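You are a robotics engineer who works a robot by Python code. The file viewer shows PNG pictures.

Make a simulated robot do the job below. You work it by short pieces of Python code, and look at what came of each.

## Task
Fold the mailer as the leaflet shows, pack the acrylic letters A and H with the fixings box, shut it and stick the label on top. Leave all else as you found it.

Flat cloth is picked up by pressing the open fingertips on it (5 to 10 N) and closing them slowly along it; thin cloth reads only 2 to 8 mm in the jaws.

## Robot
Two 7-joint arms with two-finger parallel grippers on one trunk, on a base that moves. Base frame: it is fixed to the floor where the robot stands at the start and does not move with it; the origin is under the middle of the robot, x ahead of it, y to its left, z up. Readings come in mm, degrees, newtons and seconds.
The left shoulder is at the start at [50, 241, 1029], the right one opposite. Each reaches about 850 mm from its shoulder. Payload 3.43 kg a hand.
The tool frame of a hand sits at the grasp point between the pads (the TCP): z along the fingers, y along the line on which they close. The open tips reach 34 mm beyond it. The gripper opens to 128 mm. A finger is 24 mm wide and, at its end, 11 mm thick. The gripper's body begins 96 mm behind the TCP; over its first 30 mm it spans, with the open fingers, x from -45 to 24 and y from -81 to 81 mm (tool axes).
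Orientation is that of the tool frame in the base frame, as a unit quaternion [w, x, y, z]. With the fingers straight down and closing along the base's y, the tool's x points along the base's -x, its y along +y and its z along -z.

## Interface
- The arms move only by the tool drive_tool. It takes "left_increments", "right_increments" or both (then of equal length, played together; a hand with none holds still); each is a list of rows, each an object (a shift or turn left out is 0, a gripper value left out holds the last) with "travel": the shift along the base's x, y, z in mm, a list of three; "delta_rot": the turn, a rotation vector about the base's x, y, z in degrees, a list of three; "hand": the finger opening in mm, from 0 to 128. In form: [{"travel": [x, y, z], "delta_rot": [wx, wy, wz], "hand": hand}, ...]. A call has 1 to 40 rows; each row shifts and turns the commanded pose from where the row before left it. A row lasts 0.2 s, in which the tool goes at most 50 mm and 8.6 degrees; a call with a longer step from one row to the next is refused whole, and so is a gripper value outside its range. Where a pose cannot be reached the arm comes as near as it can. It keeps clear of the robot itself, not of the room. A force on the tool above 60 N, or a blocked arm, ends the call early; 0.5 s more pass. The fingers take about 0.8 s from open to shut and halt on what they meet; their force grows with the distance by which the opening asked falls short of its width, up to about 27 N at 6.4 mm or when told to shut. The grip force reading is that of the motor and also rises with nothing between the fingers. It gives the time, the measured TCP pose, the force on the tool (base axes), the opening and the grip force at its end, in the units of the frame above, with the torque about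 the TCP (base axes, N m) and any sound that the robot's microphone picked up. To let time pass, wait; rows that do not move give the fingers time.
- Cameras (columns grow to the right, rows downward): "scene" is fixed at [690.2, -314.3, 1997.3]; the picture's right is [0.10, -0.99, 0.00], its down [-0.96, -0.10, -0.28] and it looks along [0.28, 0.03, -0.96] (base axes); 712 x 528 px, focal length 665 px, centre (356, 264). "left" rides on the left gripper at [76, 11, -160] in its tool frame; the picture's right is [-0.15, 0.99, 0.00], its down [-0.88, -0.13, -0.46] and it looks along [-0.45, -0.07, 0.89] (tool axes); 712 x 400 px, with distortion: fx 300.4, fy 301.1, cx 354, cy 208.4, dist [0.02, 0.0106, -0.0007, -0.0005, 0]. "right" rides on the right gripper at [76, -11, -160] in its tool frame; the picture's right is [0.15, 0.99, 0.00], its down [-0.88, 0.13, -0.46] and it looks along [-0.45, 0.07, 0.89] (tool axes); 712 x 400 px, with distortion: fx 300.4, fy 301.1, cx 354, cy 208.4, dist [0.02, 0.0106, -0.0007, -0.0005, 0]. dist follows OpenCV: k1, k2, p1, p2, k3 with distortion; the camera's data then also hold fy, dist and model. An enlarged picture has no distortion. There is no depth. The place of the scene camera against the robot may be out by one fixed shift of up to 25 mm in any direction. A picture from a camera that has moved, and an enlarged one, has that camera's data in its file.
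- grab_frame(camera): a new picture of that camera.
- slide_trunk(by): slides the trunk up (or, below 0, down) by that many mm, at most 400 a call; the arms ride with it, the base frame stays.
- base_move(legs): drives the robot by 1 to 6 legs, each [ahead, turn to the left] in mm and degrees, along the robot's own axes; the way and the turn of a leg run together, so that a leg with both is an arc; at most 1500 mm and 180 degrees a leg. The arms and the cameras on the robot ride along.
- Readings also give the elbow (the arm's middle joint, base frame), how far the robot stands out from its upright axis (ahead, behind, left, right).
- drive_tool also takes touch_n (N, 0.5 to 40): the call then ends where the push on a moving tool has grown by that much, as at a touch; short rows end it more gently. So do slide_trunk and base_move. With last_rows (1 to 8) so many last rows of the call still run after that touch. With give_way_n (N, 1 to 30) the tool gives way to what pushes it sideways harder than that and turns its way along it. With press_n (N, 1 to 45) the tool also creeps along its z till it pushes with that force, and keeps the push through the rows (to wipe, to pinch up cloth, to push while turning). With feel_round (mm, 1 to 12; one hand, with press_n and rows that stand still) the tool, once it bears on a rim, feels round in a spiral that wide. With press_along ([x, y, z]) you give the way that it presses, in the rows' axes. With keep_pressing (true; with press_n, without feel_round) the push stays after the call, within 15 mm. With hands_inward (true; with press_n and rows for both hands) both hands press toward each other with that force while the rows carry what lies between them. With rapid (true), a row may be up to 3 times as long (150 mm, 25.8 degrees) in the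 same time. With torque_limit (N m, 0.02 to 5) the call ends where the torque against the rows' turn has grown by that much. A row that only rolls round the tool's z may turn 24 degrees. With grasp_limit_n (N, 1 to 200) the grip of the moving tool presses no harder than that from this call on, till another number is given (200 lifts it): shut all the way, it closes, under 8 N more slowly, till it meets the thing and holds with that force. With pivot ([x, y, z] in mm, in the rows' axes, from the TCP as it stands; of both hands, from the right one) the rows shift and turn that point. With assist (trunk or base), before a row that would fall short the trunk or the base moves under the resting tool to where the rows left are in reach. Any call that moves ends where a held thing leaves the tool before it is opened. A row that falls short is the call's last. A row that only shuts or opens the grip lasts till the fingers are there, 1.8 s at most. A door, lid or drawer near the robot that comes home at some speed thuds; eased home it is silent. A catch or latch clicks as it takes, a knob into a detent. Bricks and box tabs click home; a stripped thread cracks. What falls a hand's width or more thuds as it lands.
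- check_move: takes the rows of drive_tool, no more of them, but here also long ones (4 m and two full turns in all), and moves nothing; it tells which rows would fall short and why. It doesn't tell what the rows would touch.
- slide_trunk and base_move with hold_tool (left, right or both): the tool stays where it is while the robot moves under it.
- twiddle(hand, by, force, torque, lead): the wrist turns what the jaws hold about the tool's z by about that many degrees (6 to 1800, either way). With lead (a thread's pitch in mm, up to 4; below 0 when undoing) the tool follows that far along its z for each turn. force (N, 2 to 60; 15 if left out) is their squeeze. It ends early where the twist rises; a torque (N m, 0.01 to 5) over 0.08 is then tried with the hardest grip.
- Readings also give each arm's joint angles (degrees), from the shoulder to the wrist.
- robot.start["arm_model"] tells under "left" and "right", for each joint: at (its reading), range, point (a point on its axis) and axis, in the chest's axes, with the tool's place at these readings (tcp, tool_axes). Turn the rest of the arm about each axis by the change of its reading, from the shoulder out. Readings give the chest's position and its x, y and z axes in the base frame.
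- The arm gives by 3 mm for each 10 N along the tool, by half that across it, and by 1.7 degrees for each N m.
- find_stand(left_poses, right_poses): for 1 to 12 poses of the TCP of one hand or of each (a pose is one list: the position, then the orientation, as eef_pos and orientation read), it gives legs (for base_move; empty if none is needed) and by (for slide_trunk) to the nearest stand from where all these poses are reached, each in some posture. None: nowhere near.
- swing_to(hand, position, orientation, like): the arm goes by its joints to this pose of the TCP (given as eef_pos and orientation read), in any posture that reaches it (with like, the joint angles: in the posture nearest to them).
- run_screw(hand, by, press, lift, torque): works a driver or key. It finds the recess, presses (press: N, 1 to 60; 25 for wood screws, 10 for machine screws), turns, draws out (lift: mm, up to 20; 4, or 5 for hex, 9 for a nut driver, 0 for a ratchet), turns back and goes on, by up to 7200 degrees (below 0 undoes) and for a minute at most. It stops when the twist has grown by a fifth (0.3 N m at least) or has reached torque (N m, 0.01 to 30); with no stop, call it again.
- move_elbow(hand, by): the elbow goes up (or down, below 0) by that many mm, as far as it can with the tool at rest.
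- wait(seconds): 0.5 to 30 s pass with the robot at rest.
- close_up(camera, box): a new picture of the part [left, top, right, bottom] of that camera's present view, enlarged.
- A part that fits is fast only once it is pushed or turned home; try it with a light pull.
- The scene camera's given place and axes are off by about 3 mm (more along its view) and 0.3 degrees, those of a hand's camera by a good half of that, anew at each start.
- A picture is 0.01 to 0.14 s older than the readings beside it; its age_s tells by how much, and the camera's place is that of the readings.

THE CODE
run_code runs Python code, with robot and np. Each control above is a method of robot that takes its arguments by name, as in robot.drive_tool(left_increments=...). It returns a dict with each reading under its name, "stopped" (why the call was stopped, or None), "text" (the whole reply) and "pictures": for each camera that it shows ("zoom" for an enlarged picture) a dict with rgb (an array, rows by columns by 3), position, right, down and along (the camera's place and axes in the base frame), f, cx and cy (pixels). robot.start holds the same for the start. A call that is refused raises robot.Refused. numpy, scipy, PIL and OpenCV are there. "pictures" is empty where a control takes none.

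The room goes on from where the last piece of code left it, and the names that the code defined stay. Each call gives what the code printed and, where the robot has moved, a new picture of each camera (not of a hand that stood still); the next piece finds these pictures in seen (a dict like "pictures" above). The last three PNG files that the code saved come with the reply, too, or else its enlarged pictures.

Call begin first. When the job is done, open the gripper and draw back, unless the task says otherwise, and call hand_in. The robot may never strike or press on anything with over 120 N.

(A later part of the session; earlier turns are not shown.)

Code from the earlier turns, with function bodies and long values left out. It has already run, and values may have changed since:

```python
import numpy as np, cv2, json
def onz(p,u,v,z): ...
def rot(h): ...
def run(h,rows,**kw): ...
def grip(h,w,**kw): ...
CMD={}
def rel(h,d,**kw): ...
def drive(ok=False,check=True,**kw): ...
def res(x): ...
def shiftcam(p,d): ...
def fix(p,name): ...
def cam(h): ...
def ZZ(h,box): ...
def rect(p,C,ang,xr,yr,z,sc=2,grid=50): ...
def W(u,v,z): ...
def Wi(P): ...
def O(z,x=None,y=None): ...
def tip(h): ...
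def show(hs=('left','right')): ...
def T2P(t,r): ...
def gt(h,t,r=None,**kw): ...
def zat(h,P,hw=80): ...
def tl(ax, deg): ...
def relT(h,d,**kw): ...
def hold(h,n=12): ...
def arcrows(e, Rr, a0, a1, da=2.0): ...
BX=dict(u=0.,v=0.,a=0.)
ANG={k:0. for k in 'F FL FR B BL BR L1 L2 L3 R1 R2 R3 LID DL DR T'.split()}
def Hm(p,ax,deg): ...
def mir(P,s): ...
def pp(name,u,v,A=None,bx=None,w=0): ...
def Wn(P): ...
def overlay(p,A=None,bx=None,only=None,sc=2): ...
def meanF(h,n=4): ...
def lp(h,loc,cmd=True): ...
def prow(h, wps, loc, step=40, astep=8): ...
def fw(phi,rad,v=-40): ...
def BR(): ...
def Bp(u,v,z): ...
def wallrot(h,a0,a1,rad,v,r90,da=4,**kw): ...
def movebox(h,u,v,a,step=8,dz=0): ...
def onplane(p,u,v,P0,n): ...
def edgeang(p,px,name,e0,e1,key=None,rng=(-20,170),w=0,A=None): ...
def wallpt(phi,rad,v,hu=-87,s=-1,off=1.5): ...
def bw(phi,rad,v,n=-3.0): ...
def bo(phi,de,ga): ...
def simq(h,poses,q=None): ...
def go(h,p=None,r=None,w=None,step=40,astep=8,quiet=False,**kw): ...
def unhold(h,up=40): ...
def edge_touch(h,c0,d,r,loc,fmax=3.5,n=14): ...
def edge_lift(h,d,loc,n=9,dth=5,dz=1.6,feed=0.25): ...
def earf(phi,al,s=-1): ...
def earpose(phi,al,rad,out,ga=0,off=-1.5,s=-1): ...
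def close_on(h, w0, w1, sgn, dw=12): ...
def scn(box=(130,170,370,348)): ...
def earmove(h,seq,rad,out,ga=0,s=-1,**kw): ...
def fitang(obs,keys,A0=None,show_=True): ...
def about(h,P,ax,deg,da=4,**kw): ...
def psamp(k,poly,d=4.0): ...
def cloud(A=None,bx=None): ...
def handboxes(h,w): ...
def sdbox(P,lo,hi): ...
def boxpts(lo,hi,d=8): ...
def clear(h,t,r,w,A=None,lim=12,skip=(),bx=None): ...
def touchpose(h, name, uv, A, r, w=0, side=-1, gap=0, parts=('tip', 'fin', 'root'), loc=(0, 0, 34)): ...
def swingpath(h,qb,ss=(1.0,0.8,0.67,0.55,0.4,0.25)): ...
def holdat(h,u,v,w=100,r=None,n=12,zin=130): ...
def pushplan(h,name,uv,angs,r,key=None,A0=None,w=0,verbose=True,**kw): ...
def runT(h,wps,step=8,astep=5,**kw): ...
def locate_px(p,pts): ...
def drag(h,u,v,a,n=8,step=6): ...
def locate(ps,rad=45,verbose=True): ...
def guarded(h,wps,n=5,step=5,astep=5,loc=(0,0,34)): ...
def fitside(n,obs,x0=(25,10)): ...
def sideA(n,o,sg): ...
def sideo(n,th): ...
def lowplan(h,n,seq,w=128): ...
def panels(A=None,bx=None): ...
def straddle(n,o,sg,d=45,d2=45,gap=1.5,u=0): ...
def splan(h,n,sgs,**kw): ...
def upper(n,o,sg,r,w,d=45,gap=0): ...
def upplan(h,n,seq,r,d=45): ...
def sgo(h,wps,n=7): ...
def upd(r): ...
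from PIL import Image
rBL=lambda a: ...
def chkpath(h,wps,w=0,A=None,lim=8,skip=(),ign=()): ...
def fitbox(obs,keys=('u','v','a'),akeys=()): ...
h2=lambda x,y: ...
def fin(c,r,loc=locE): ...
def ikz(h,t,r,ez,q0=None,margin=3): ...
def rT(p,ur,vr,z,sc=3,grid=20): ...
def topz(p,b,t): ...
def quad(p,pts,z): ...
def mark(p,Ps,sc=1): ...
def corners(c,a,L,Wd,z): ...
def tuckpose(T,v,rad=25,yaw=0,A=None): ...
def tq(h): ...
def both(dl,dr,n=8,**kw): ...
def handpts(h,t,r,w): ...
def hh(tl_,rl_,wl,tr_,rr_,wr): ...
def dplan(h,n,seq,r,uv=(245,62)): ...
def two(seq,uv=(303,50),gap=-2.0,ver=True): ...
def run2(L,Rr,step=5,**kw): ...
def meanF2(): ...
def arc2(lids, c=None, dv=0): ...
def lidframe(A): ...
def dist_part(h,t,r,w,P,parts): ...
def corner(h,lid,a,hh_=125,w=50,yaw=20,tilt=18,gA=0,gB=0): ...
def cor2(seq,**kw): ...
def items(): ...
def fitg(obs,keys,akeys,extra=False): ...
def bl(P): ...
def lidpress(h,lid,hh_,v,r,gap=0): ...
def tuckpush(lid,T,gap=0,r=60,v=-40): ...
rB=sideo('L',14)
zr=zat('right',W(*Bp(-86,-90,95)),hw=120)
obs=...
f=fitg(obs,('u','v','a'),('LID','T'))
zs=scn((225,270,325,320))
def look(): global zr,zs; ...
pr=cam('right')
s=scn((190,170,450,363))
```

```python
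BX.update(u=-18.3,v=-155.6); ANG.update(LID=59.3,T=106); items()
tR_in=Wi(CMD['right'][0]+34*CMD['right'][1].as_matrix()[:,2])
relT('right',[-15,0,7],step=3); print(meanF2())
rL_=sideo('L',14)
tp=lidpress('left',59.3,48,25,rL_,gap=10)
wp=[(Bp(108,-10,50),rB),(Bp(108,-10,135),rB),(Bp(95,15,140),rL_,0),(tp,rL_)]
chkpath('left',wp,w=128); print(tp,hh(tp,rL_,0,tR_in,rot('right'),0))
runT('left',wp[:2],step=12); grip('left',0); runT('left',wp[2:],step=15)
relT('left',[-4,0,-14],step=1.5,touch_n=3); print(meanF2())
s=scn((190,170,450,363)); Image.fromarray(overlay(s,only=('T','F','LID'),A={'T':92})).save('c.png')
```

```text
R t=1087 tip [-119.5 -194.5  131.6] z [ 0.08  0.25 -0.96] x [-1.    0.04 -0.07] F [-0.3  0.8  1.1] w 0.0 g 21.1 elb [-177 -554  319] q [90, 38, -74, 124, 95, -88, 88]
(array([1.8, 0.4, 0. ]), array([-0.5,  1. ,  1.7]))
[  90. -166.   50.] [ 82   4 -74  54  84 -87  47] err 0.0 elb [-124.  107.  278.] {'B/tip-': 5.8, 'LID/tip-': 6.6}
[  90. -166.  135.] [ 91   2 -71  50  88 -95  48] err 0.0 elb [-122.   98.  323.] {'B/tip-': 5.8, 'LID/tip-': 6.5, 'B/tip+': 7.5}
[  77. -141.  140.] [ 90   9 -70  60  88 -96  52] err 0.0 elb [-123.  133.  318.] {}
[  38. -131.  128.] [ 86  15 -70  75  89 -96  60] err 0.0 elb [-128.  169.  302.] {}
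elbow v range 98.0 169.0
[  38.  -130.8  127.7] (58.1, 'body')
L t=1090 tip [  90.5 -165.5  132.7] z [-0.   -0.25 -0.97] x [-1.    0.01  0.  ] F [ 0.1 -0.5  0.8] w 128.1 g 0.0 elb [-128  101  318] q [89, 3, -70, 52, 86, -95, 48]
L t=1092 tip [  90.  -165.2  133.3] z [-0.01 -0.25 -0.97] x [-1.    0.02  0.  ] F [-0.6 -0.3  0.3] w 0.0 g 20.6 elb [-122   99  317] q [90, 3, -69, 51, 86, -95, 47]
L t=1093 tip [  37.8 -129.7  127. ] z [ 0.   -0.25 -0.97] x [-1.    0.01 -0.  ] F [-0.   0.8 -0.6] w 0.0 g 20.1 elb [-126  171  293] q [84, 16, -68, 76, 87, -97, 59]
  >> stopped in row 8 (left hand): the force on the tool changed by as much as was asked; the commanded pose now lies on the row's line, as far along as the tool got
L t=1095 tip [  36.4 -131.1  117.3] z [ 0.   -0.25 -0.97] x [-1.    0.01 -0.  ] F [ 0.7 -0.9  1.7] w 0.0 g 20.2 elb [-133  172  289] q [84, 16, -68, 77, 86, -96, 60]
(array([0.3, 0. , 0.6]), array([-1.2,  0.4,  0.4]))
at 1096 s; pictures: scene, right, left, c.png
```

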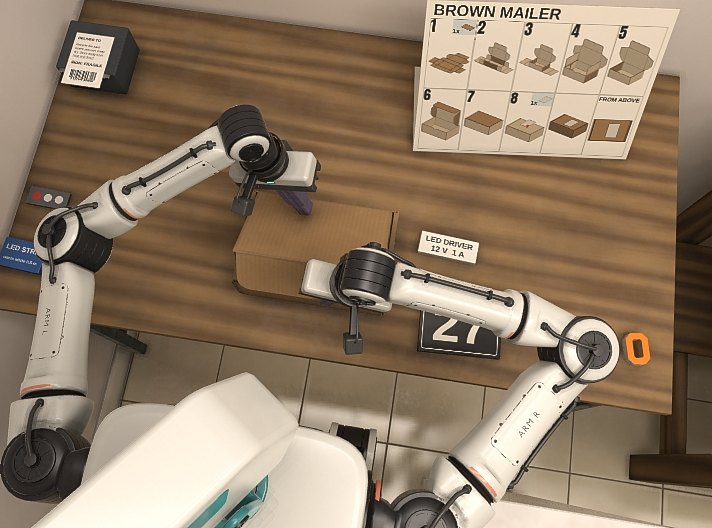

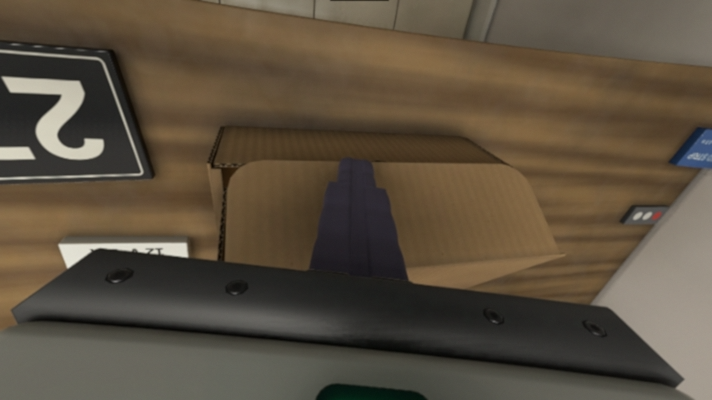

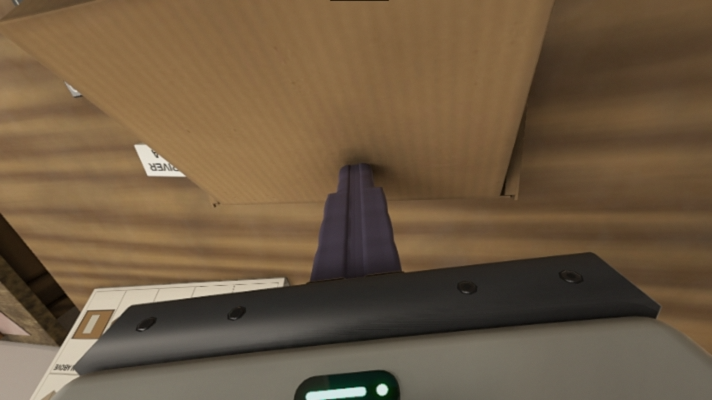

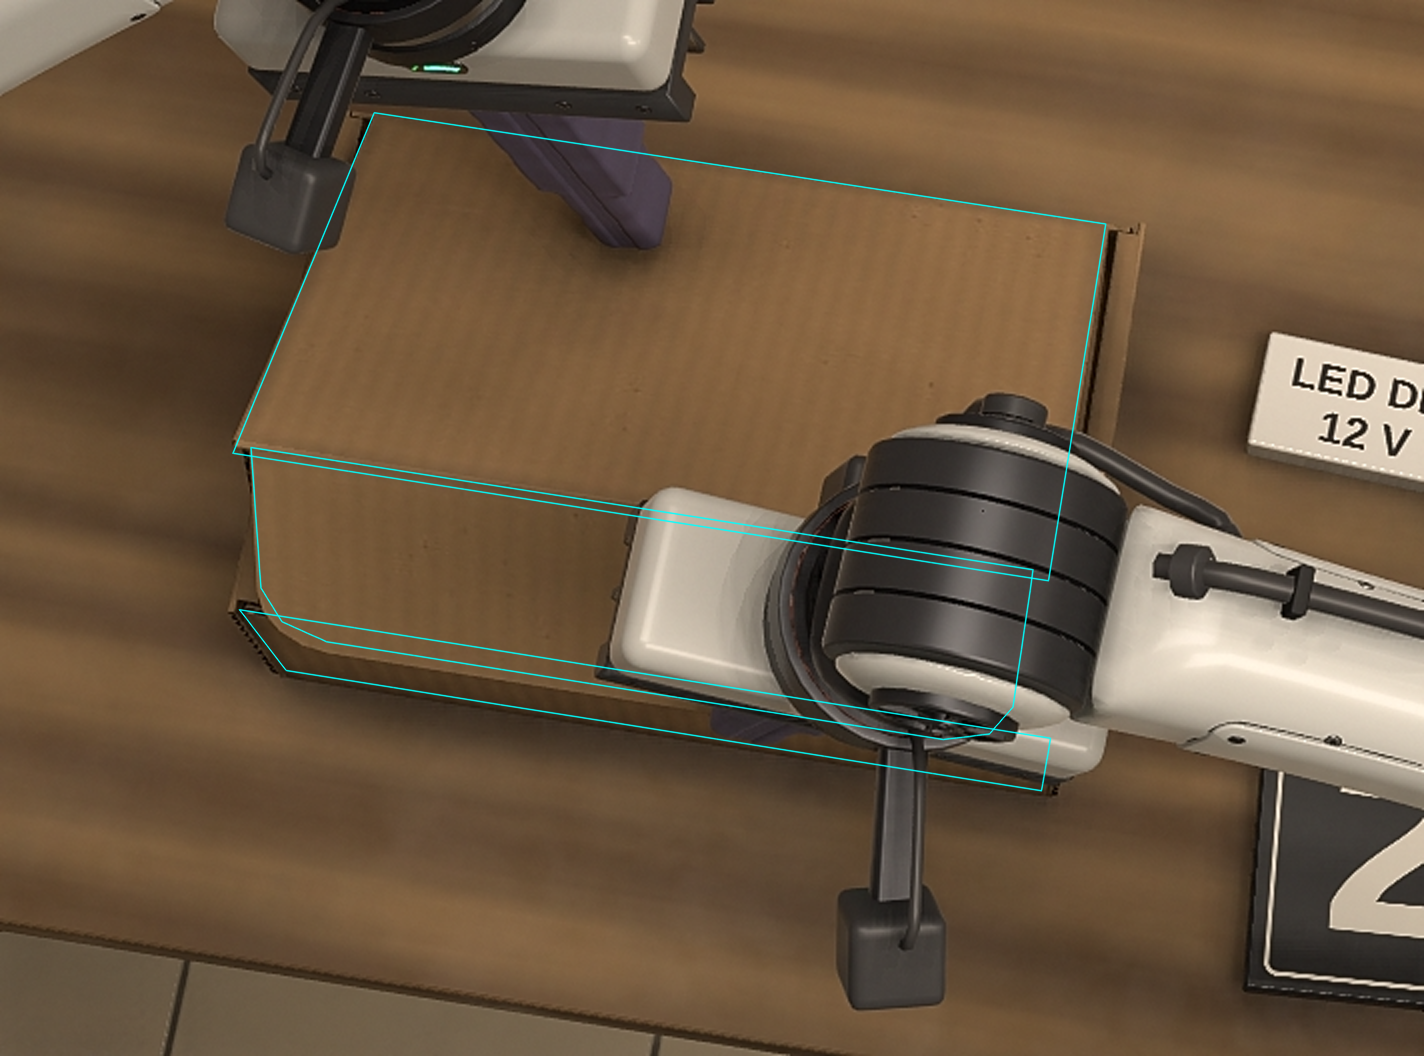

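```python
nrm=np.array([-0.5,0,-0.866])
relT('left',nrm*1.4,quiet=True); print(meanF2())
guarded('right',[(tR_in+[-1.5,0,1.5],rot('right') if False else CMD['right'][1])],n=8,step=3); print(meanF2()); look()
s=scn((190,170,450,363)); Image.fromarray(overlay(s,only=('T','F','LID'))).save('c.png')
```

```text
(array([ 0.4, -2.2,  2.1]), array([-0. ,  0.2,  1. ]))
R t=1099 tip [-106.5 -194.8  127.7] z [ 0.08  0.26 -0.96] x [-1.    0.04 -0.07] F [-1.7  0.2  1. ] w 0.0 g 21.7 elb [-178 -551  316] q [89, 38, -74, 121, 94, -88, 86]
(array([-0. ,  0.8,  2.7]), array([-1.4, -0.1,  0.8]))
at 1100 s; pictures: scene, right, a.png, c.png
```

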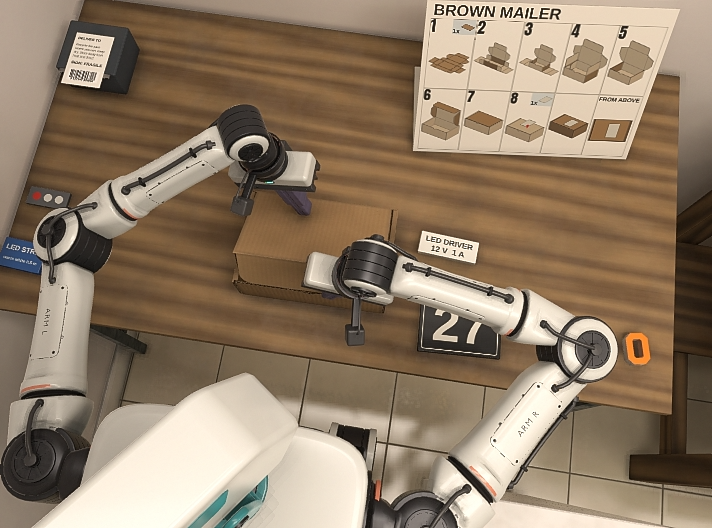

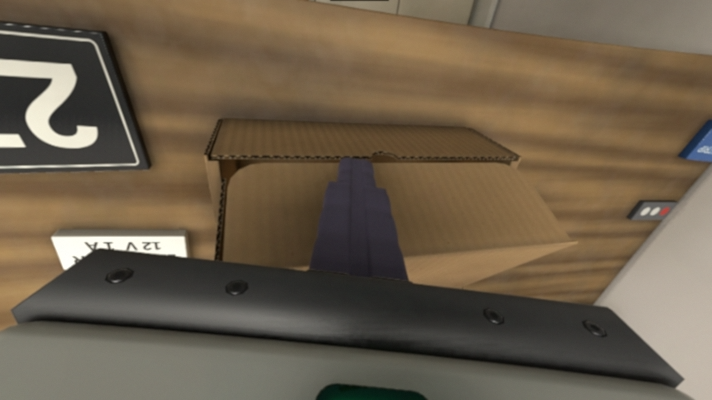

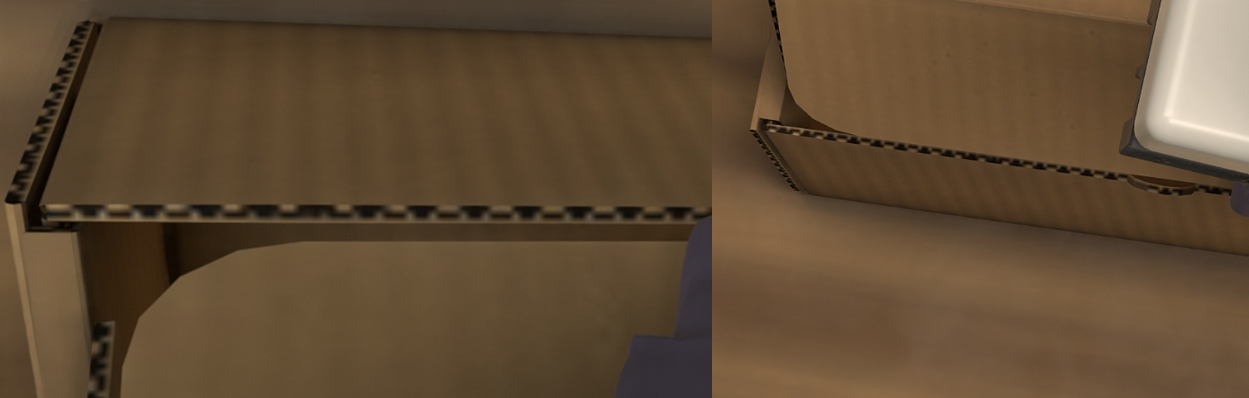

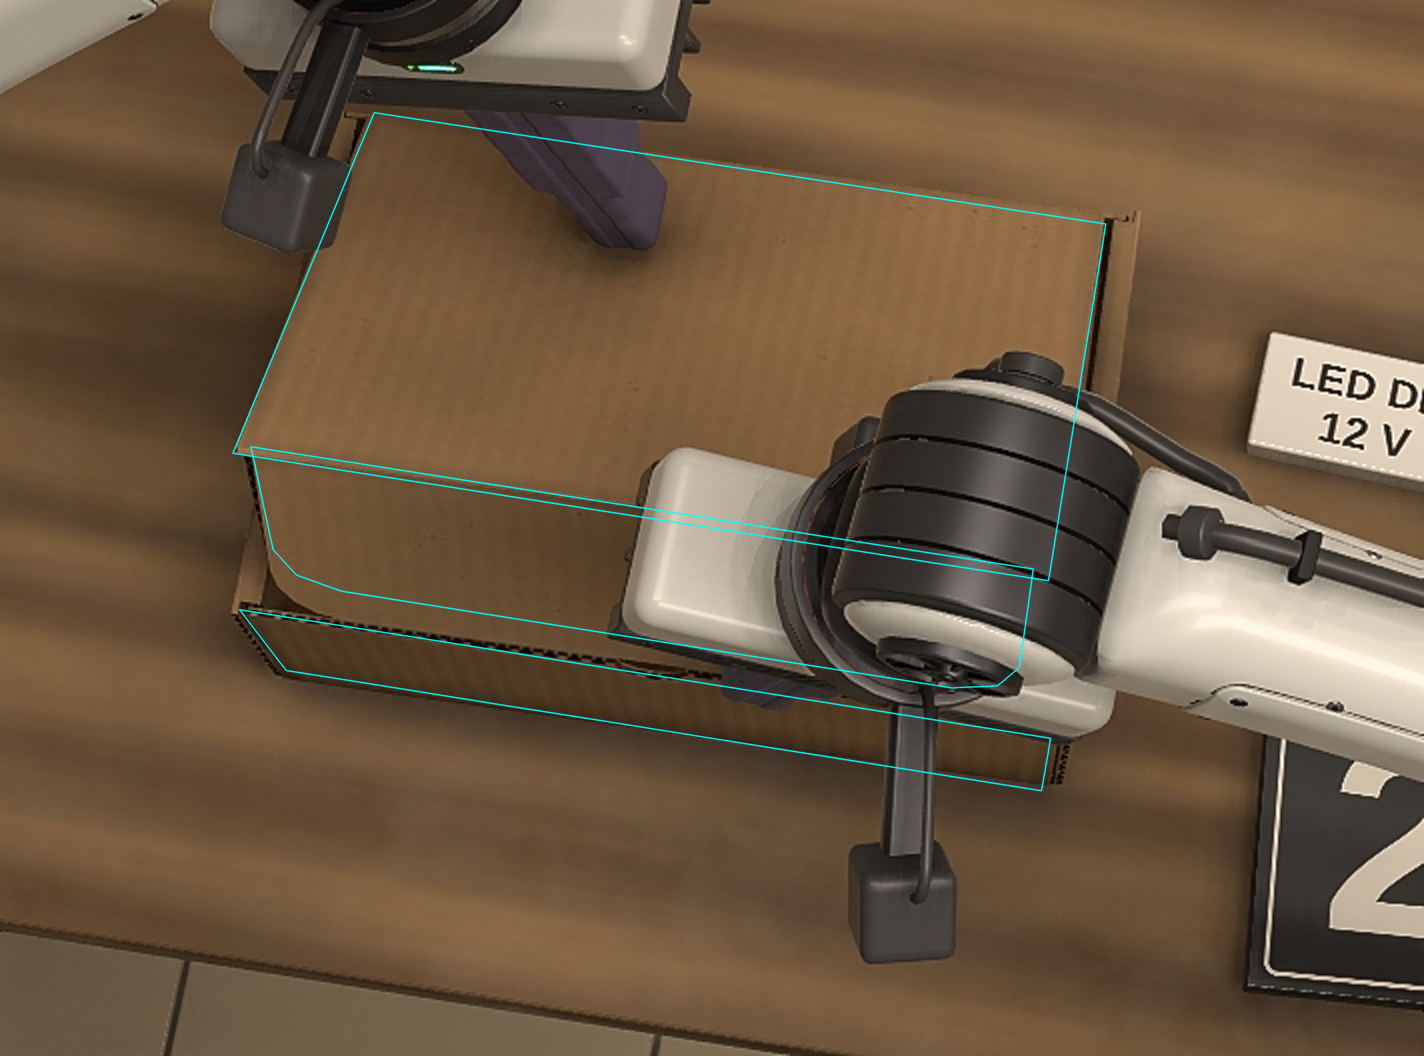

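```python
import inspect
show()
print(BX,ANG)
```

```text
L t=1100 tip [  35.4 -128.3  118.1] z [-0.   -0.24 -0.97] x [-1.    0.01  0.  ] F [-0.   0.8  2.7] w 0.0 g 19.8 elb [-129  170  288] q [84, 16, -68, 77, 86, -96, 60]
R t=1100 tip [-106.5 -194.8  127.9] z [ 0.08  0.26 -0.96] x [-1.    0.04 -0.07] F [-1.4 -0.1  0.8] w 0.0 g 20.8 elb [-178 -551  316] q [89, 38, -74, 121, 94, -88, 86]
{'u': -18.3, 'v': -155.6, 'a': -0.23101387823257005} {'F': 89, 'FL': 90, 'FR': 90, 'B': 89.8, 'BL': 90, 'BR': 90.5, 'L1': 90, 'L2': 90, 'L3': 90, 'R1': 90, 'R2': 90.0, 'R3': 90.0, 'LID': 59.3, 'DL': 91, 'DR': 92, 'T': 106}
at 1100 s; pictures: none, as the robot has not moved
```

```python
look()
p=cam('scene'); Image.fromarray(p['rgb']).save('b.png')
l=cam('left'); r=cam('right')
Image.fromarray(np.vstack([l['rgb'],r['rgb']])).save('c.png')
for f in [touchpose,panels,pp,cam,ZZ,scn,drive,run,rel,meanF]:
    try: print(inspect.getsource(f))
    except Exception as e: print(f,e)
```

```text
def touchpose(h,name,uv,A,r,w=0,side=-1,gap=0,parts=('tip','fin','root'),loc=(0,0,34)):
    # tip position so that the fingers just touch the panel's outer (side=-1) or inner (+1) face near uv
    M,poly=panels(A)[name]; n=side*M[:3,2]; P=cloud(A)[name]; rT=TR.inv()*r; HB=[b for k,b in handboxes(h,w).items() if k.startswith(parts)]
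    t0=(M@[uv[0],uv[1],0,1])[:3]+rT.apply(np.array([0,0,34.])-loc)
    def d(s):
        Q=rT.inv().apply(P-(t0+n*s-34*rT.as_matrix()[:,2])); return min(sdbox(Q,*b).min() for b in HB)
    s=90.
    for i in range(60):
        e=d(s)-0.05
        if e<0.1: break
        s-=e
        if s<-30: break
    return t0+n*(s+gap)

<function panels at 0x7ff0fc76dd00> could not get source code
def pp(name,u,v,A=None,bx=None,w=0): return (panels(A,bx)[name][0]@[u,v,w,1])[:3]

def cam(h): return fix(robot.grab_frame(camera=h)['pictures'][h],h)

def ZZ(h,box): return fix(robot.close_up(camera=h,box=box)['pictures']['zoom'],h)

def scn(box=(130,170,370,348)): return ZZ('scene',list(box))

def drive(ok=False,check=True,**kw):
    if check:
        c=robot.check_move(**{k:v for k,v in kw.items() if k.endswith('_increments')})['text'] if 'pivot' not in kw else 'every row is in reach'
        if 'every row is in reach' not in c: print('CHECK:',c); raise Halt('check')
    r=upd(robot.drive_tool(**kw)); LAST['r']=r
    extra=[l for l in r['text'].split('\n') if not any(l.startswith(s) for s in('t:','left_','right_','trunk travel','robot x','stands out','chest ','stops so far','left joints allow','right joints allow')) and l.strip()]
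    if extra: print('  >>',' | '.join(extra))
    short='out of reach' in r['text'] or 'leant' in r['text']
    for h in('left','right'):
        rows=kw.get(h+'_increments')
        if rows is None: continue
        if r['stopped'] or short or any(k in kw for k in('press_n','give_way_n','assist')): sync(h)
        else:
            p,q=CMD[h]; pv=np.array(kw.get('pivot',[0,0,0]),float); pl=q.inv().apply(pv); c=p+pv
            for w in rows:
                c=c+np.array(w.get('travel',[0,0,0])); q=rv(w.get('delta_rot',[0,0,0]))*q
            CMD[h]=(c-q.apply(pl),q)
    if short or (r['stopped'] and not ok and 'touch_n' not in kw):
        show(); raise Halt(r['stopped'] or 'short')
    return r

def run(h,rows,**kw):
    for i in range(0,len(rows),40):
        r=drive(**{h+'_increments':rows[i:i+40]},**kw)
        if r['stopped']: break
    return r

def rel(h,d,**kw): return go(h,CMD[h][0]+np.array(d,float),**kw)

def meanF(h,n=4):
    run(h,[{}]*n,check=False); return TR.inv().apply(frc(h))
at 1100 s; pictures: a.png, b.png, c.png
```

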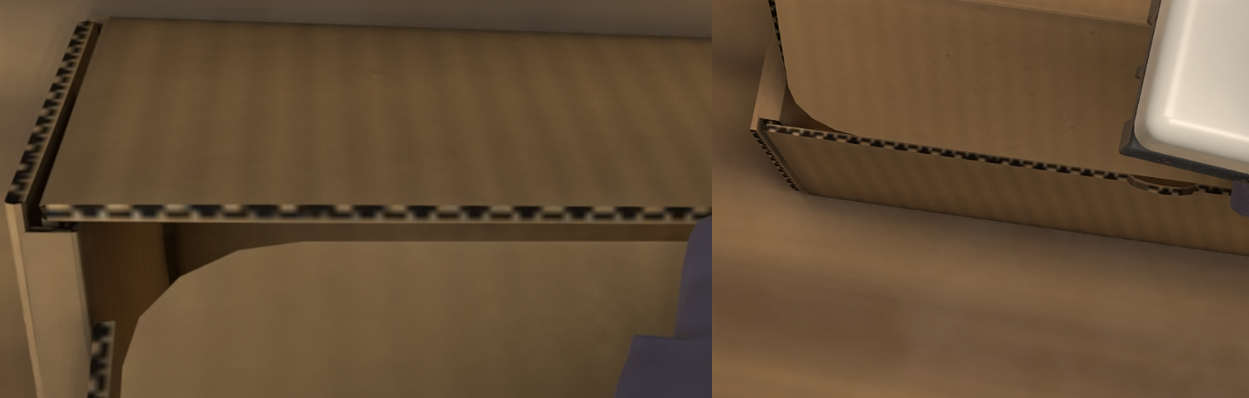

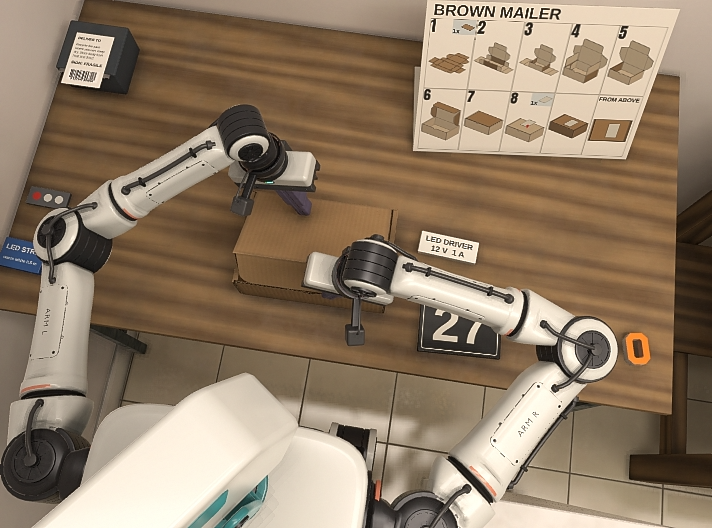

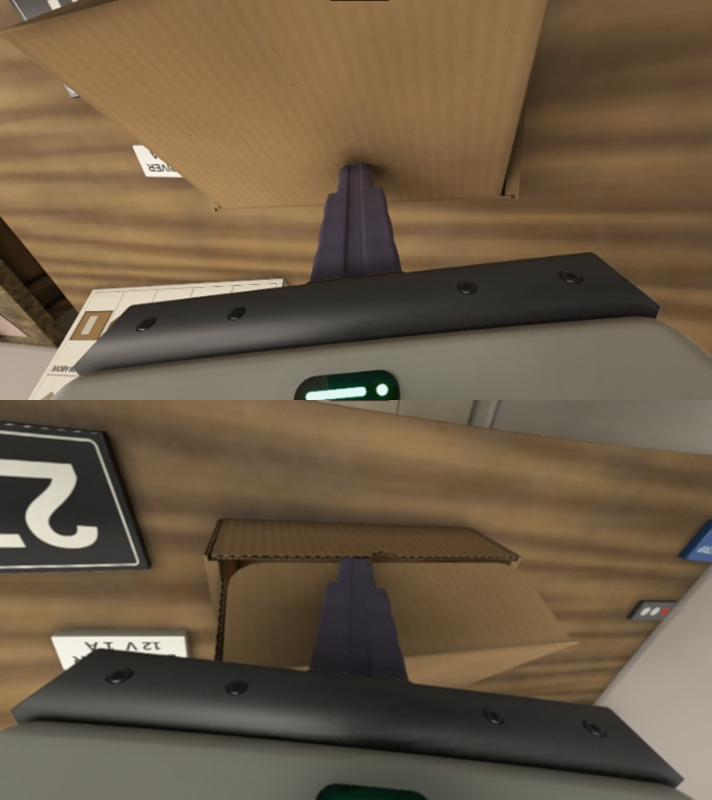

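```python
nrm=np.array([-0.5,0,-0.866])
relT('left',nrm*0.8,quiet=True)
print(meanF2())
relT('right',[2,0,0],quiet=True)
print(meanF2())
relT('right',[1.5,0,0],quiet=True)
print(meanF2())
show(); look()
```

```text
(array([-0.1,  1.7,  4.1]), array([-1.4,  0.3,  1.2]))
  resync right [ 0.5 -1.1 -3.6]
(array([0.1, 2.1, 4. ]), array([-1.9, -0.3,  0.7]))
(array([1.5, 1.4, 2.3]), array([-2.3, -0.3,  1.9]))
L t=1104 tip [  35.7 -129.4  117.5] z [-0.   -0.24 -0.97] x [-1.    0.01  0.  ] F [1.5 1.4 2.3] w 0.0 g 20.7 elb [-129  170  288] q [84, 16, -68, 77, 86, -96, 60]
R t=1104 tip [-102.7 -194.   127.8] z [ 0.08  0.26 -0.96] x [-1.    0.04 -0.07] F [-2.3 -0.3  1.9] w 0.0 g 21.2 elb [-179 -551  315] q [89, 37, -75, 120, 94, -88, 85]
at 1104 s; pictures: scene, right, a.png
```

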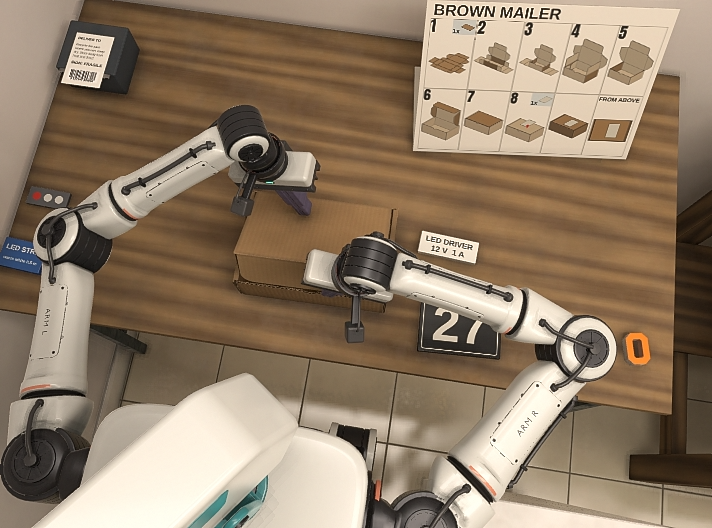

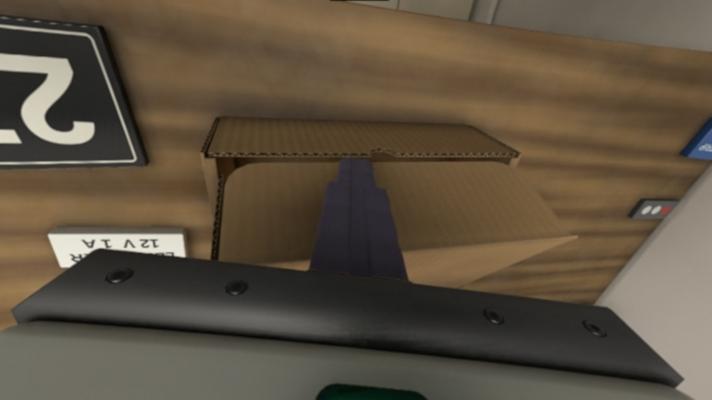

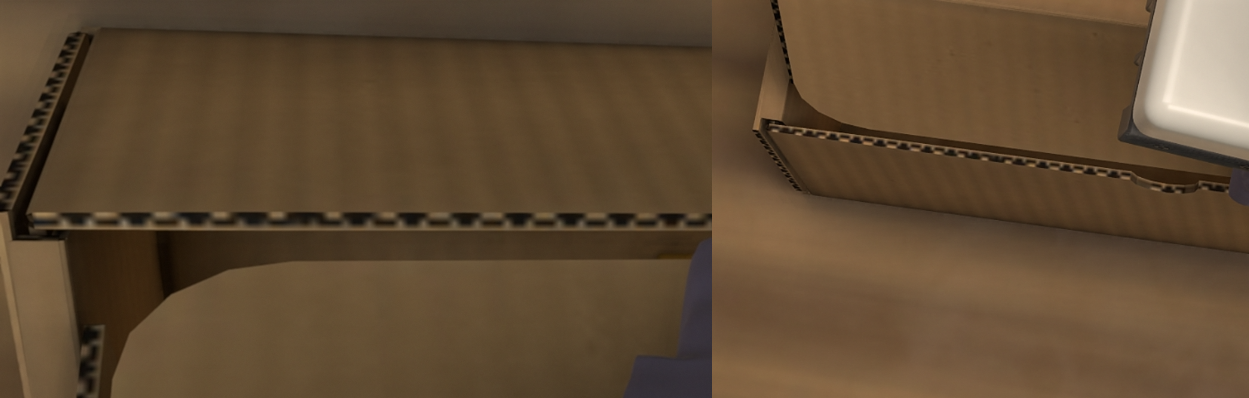

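```python
relT('left',nrm*1.0,quiet=True)
print(meanF2())
relT('right',[1.3,0,0],quiet=True)
print(meanF2())
relT('right',[1.2,0,0],quiet=True)
print(meanF2())
show(); look()
```

```text
(array([0.4, 0.9, 3.6]), array([-2.6,  0.1, -0.3]))
(array([1.4, 1.3, 3.7]), array([-3.1,  0.2,  1.7]))
(array([1.5, 0.6, 4.2]), array([-2.8,  1.3,  0.3]))
L t=1108 tip [  35.9 -129.5  117.4] z [-0.   -0.24 -0.97] x [-1.    0.01 -0.  ] F [1.5 0.6 4.2] w 0.0 g 20.2 elb [-129  170  288] q [84, 16, -68, 77, 86, -96, 60]
R t=1108 tip [-101.5 -193.8  127.5] z [ 0.08  0.26 -0.96] x [-1.    0.04 -0.07] F [-2.8  1.3  0.3] w 0.0 g 21.2 elb [-179 -551  315] q [89, 37, -75, 120, 94, -88, 85]
at 1108 s; pictures: scene, a.png
```

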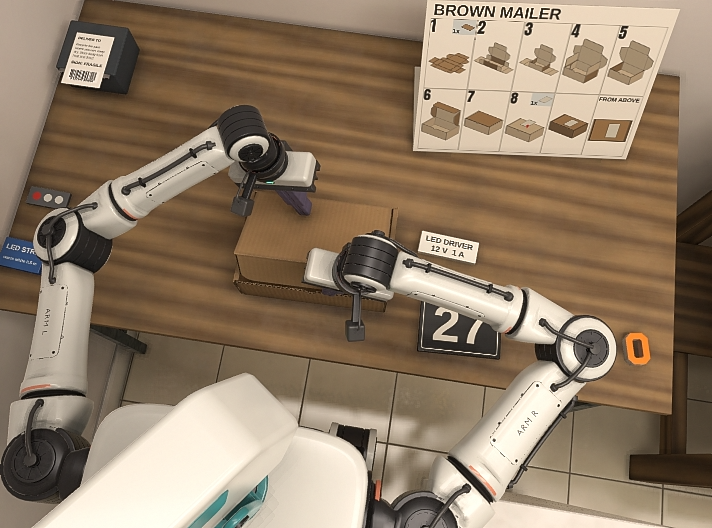

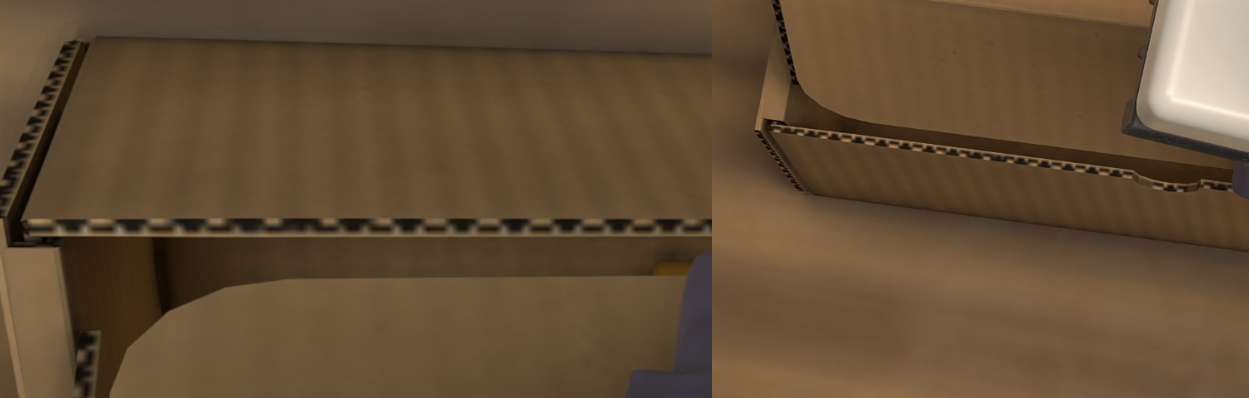

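```python
for i in range(3):
    relT('left',nrm*1.2,quiet=True)
    print(meanF2(), Wi(tip('left')))
show(); look()
```

```text
(array([ 2. , -0.6,  4.1]), array([-2.8, -0.4,  0.8])) [  34.7 -130.4  115.7]
(array([1.4, 1.1, 4.8]), array([-2.5,  0.4,  1.1])) [  34.5 -130.2  116.1]
(array([2.1, 1.6, 4.4]), array([-2.8,  0. ,  1.3])) [  34.2 -129.7  114.2]
L t=1112 tip [  34.2 -129.7  114.2] z [-0.   -0.24 -0.97] x [-1.    0.01  0.  ] F [2.1 1.6 4.4] w 0.0 g 20.0 elb [-132  169  286] q [83, 16, -68, 78, 86, -96, 60]
R t=1112 tip [-101.5 -193.7  127.5] z [ 0.08  0.26 -0.96] x [-1.    0.04 -0.07] F [-2.8  0.   1.3] w 0.0 g 20.9 elb [-179 -551  315] q [89, 37, -75, 120, 94, -88, 85]
at 1112 s; pictures: scene, a.png
```

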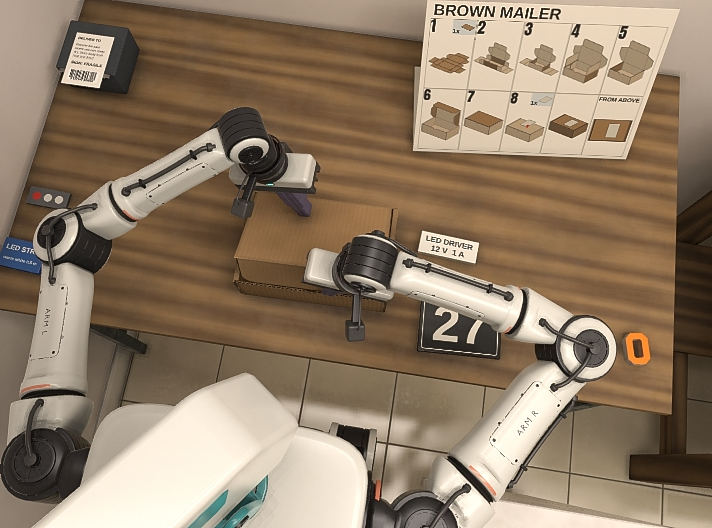

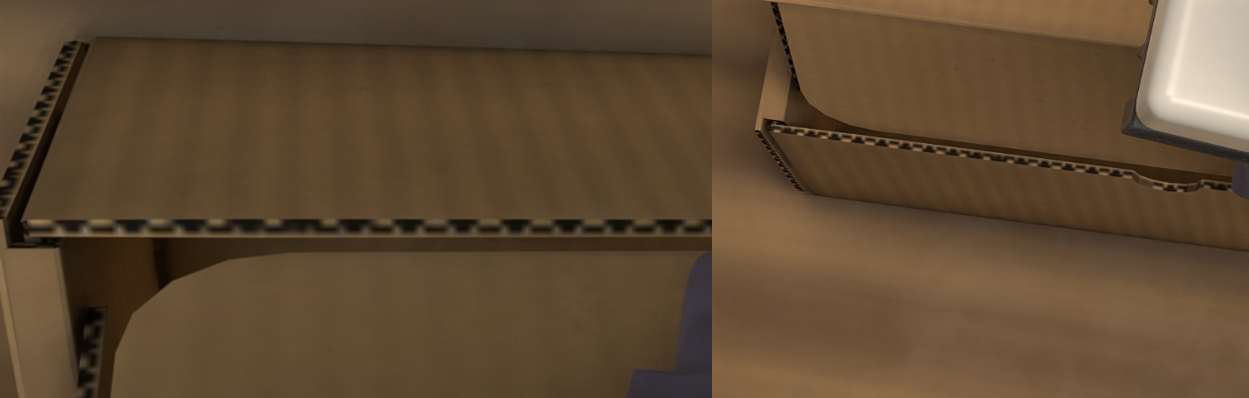

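```python
nrm=np.array([-0.4,0,-0.917])
for i in range(3):
    relT('left',nrm*1.3,quiet=True)
    print(meanF2(), Wi(tip('left')))
show(); look()
```

```text
(array([1.6, 2.6, 4.7]), array([-3.9, -0. ,  0.6])) [  33.1 -130.1  113.5]
(array([2.3, 1.4, 4.6]), array([-3.2,  0.1, -0.5])) [  33.5 -129.4  112.7]
(array([1.8, 0.4, 5.7]), array([-4. , -0.1,  1.3])) [  32.9 -130.4  108.6]
L t=1117 tip [  32.9 -130.4  108.6] z [-0.   -0.25 -0.97] x [-1.    0.01 -0.  ] F [1.8 0.4 5.7] w 0.0 g 20.1 elb [-132  173  285] q [83, 16, -68, 78, 86, -96, 60]
R t=1117 tip [-102.2 -193.7  126.2] z [ 0.08  0.26 -0.96] x [-1.    0.04 -0.07] F [-4.  -0.1  1.3] w 0.0 g 21.5 elb [-179 -551  315] q [89, 37, -75, 120, 94, -88, 85]
at 1117 s; pictures: scene, left, a.png
```

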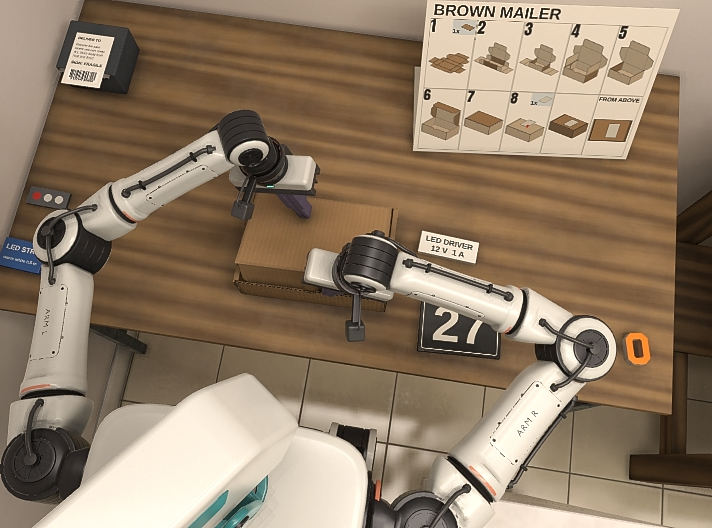

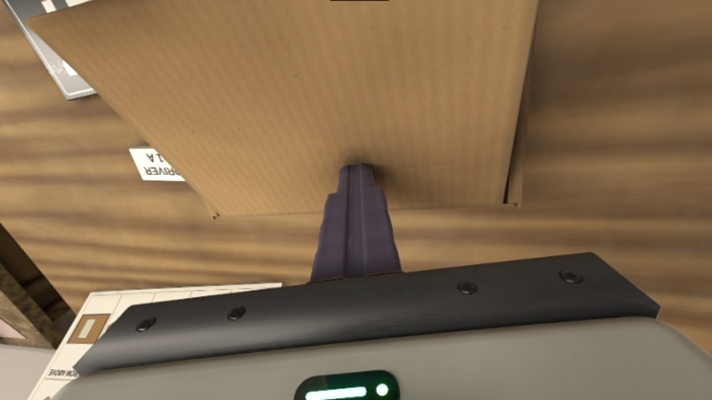

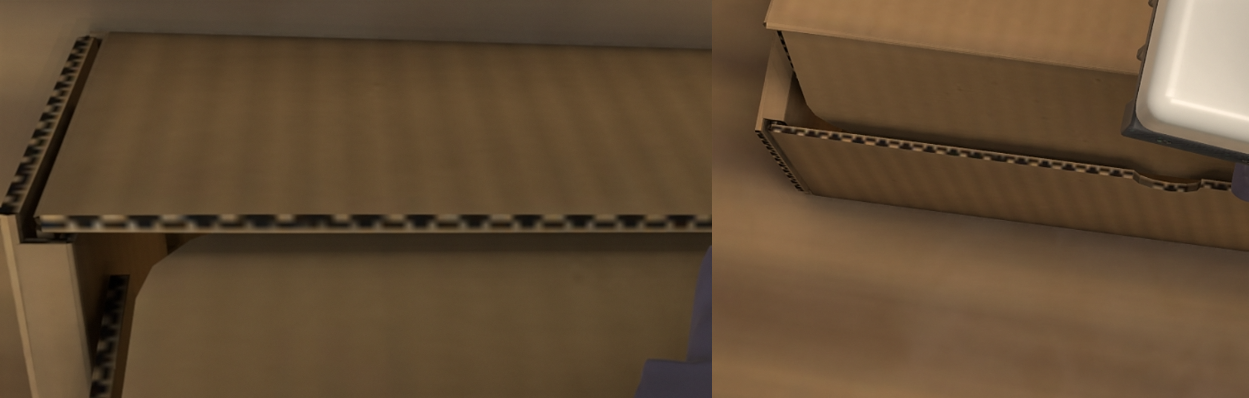

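```python
relT('right',[-3,0,0],quiet=True); print(meanF2())
relT('left',nrm*2,quiet=True); print(meanF2(), Wi(tip('left')))
relT('right',[-6,0,0],quiet=True); print(meanF2())
relT('right',[-25,0,5],quiet=True,step=10); print(meanF2())
show(); look()
```

```text
(array([1.3, 0.8, 5.3]), array([-1.5, -1. ,  0.1]))
(array([3.6, 1.7, 5.2]), array([-2. , -0.9, -0.6])) [  32.1 -129.5  110.1]
(array([3.3, 1. , 5.9]), array([ 0.7,  0.3, -0.3]))
(array([1.9, 0.6, 5.6]), array([ 0.1, -0.1, -0.1]))
L t=1123 tip [  31.9 -129.6  109.8] z [-0.   -0.25 -0.97] x [-1.    0.01 -0.  ] F [1.9 0.6 5.6] w 0.0 g 20.2 elb [-130  172  283] q [82, 16, -68, 79, 86, -96, 60]
R t=1123 tip [-134.3 -194.4  131.6] z [ 0.08  0.25 -0.96] x [-1.    0.04 -0.07] F [ 0.1 -0.1 -0.1] w 0.0 g 21.1 elb [-179 -556  319] q [90, 38, -73, 126, 95, -88, 91]
at 1123 s; pictures: scene, right, a.png
```

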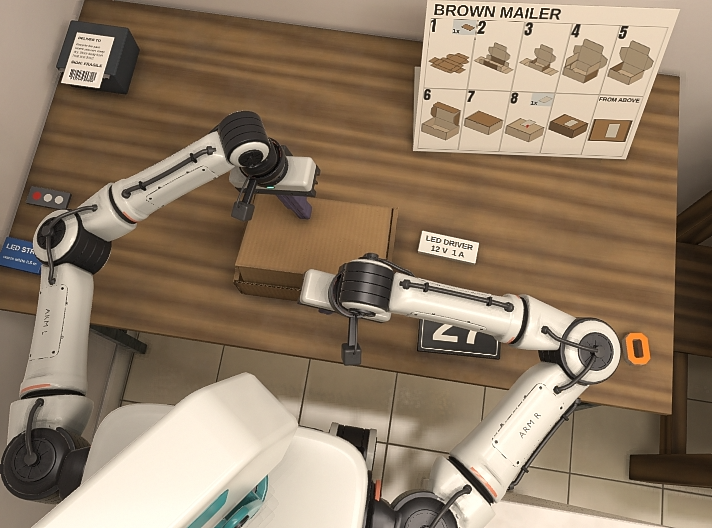

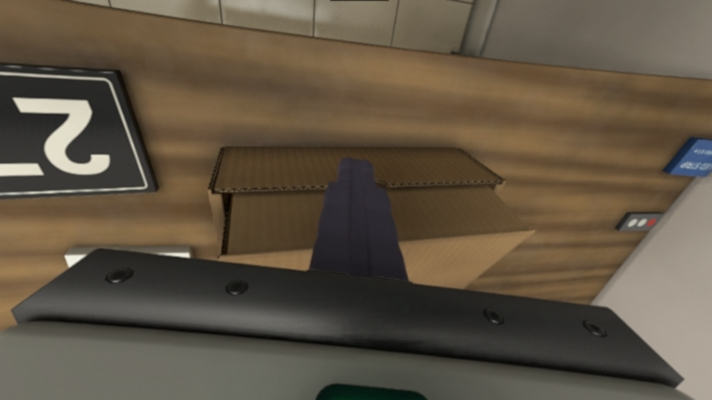

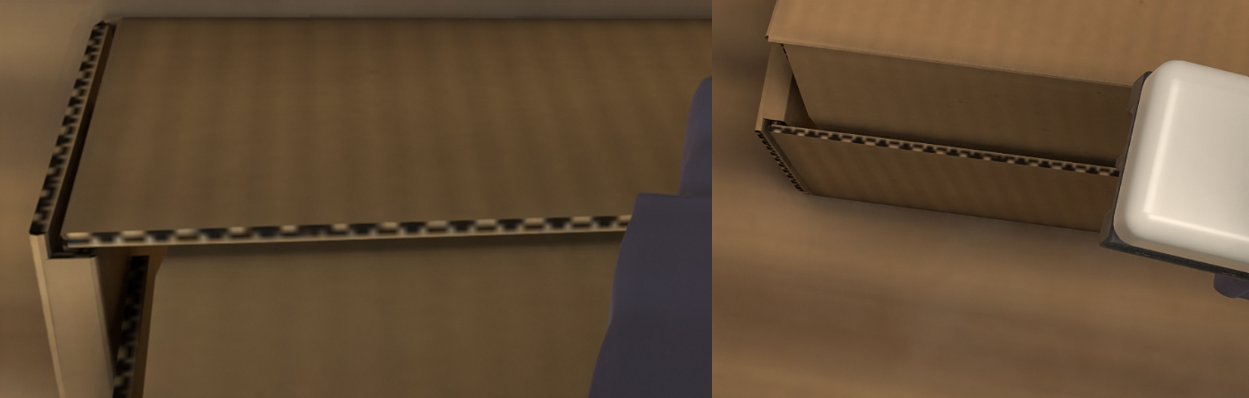

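```python
relT('right',[-10,-40,30],quiet=True,step=15)
for i,d in enumerate([(-0.33,0,-0.94),(-0.28,0,-0.96),(-0.23,0,-0.97),(-0.18,0,-0.98)]):
    relT('left',np.array(d)*2.5,quiet=True)
    print(meanF2(), Wi(tip('left')))
show(); look()
```

```text
(array([ 3.1, -0.2,  4.7]), array([-0.3,  0.1, -0.6])) [  29.6 -129.1  105.7]
(array([1.9, 0.5, 4. ]), array([ 0.4, -0.4,  0.7])) [  29.6 -130.   104.6]
(array([0.7, 0.9, 4.4]), array([-0.4,  0.7,  0.4])) [  29.8 -130.   101.4]
(array([-0.9,  1. ,  4.7]), array([1. , 0.4, 0.6])) [  28.6 -129.2   97.7]
L t=1130 tip [  28.6 -129.2   97.7] z [-0.   -0.25 -0.97] x [-1.    0.01  0.  ] F [-0.9  1.   4.7] w 0.0 g 20.4 elb [-131  176  275] q [81, 17, -68, 80, 85, -95, 61]
R t=1130 tip [-143.2 -233.3  161.1] z [ 0.08  0.26 -0.96] x [-1.    0.04 -0.08] F [1.  0.4 0.6] w 0.0 g 21.3 elb [-206 -586  328] q [92, 46, -68, 129, 102, -92, 87]
at 1130 s; pictures: scene, right, left, a.png
```

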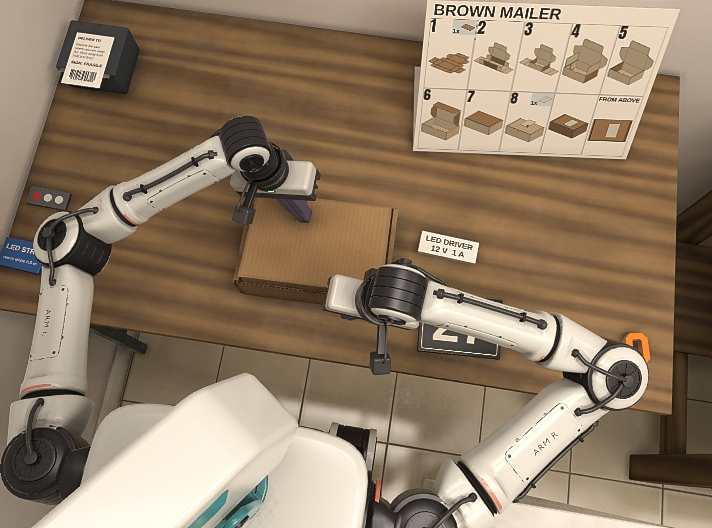

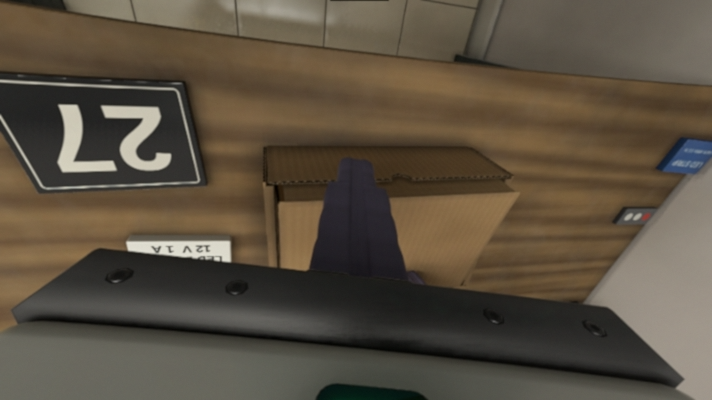

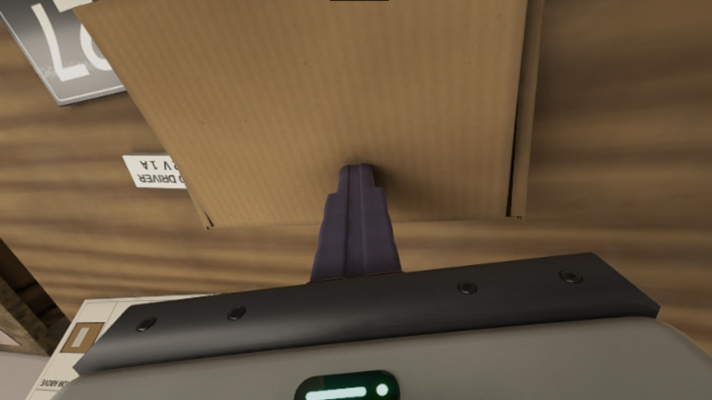

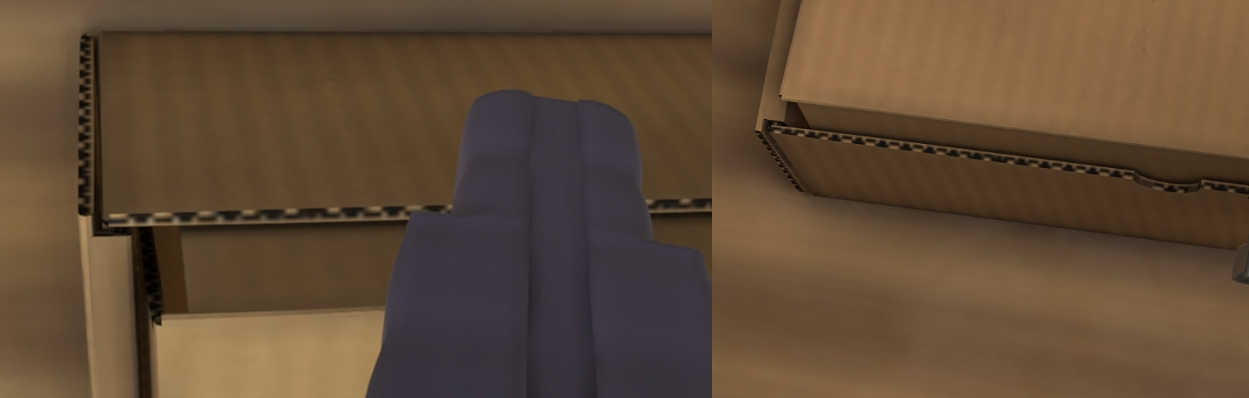

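```python
relT('right',[-5,-70,10],quiet=True,step=20)
relT('left',[0,0,4],quiet=True); print(meanF2(), Wi(tip('left')))
relT('left',[0,0,10],quiet=True); print(meanF2(), Wi(tip('left')))
relT('left',[0,0,40],quiet=True,step=15)
show(); look()
```

```text
(array([0.1, 0.4, 0.4]), array([0.2, 0.8, 0.6])) [  29.2 -131.5  101.2]
(array([-0.5,  0.8,  0. ]), array([0.3, 0.1, 0.9])) [  28.7 -130.4  110.5]
L t=1136 tip [  28.3 -129.1  151.5] z [-0.   -0.25 -0.97] x [-1.    0.01 -0.  ] F [-0.1  0.2 -0.1] w 0.0 g 20.3 elb [-129  168  300] q [87, 15, -65, 77, 88, -100, 61]
R t=1136 tip [-149.4 -304.3  172.5] z [ 0.08  0.26 -0.96] x [-1.    0.04 -0.08] F [ 0.3 -0.3 -0.2] w 0.0 g 21.4 elb [-265 -636  321] q [90, 60, -62, 131, 109, -95, 76]
at 1135 s; pictures: scene, right, left, a.png
```

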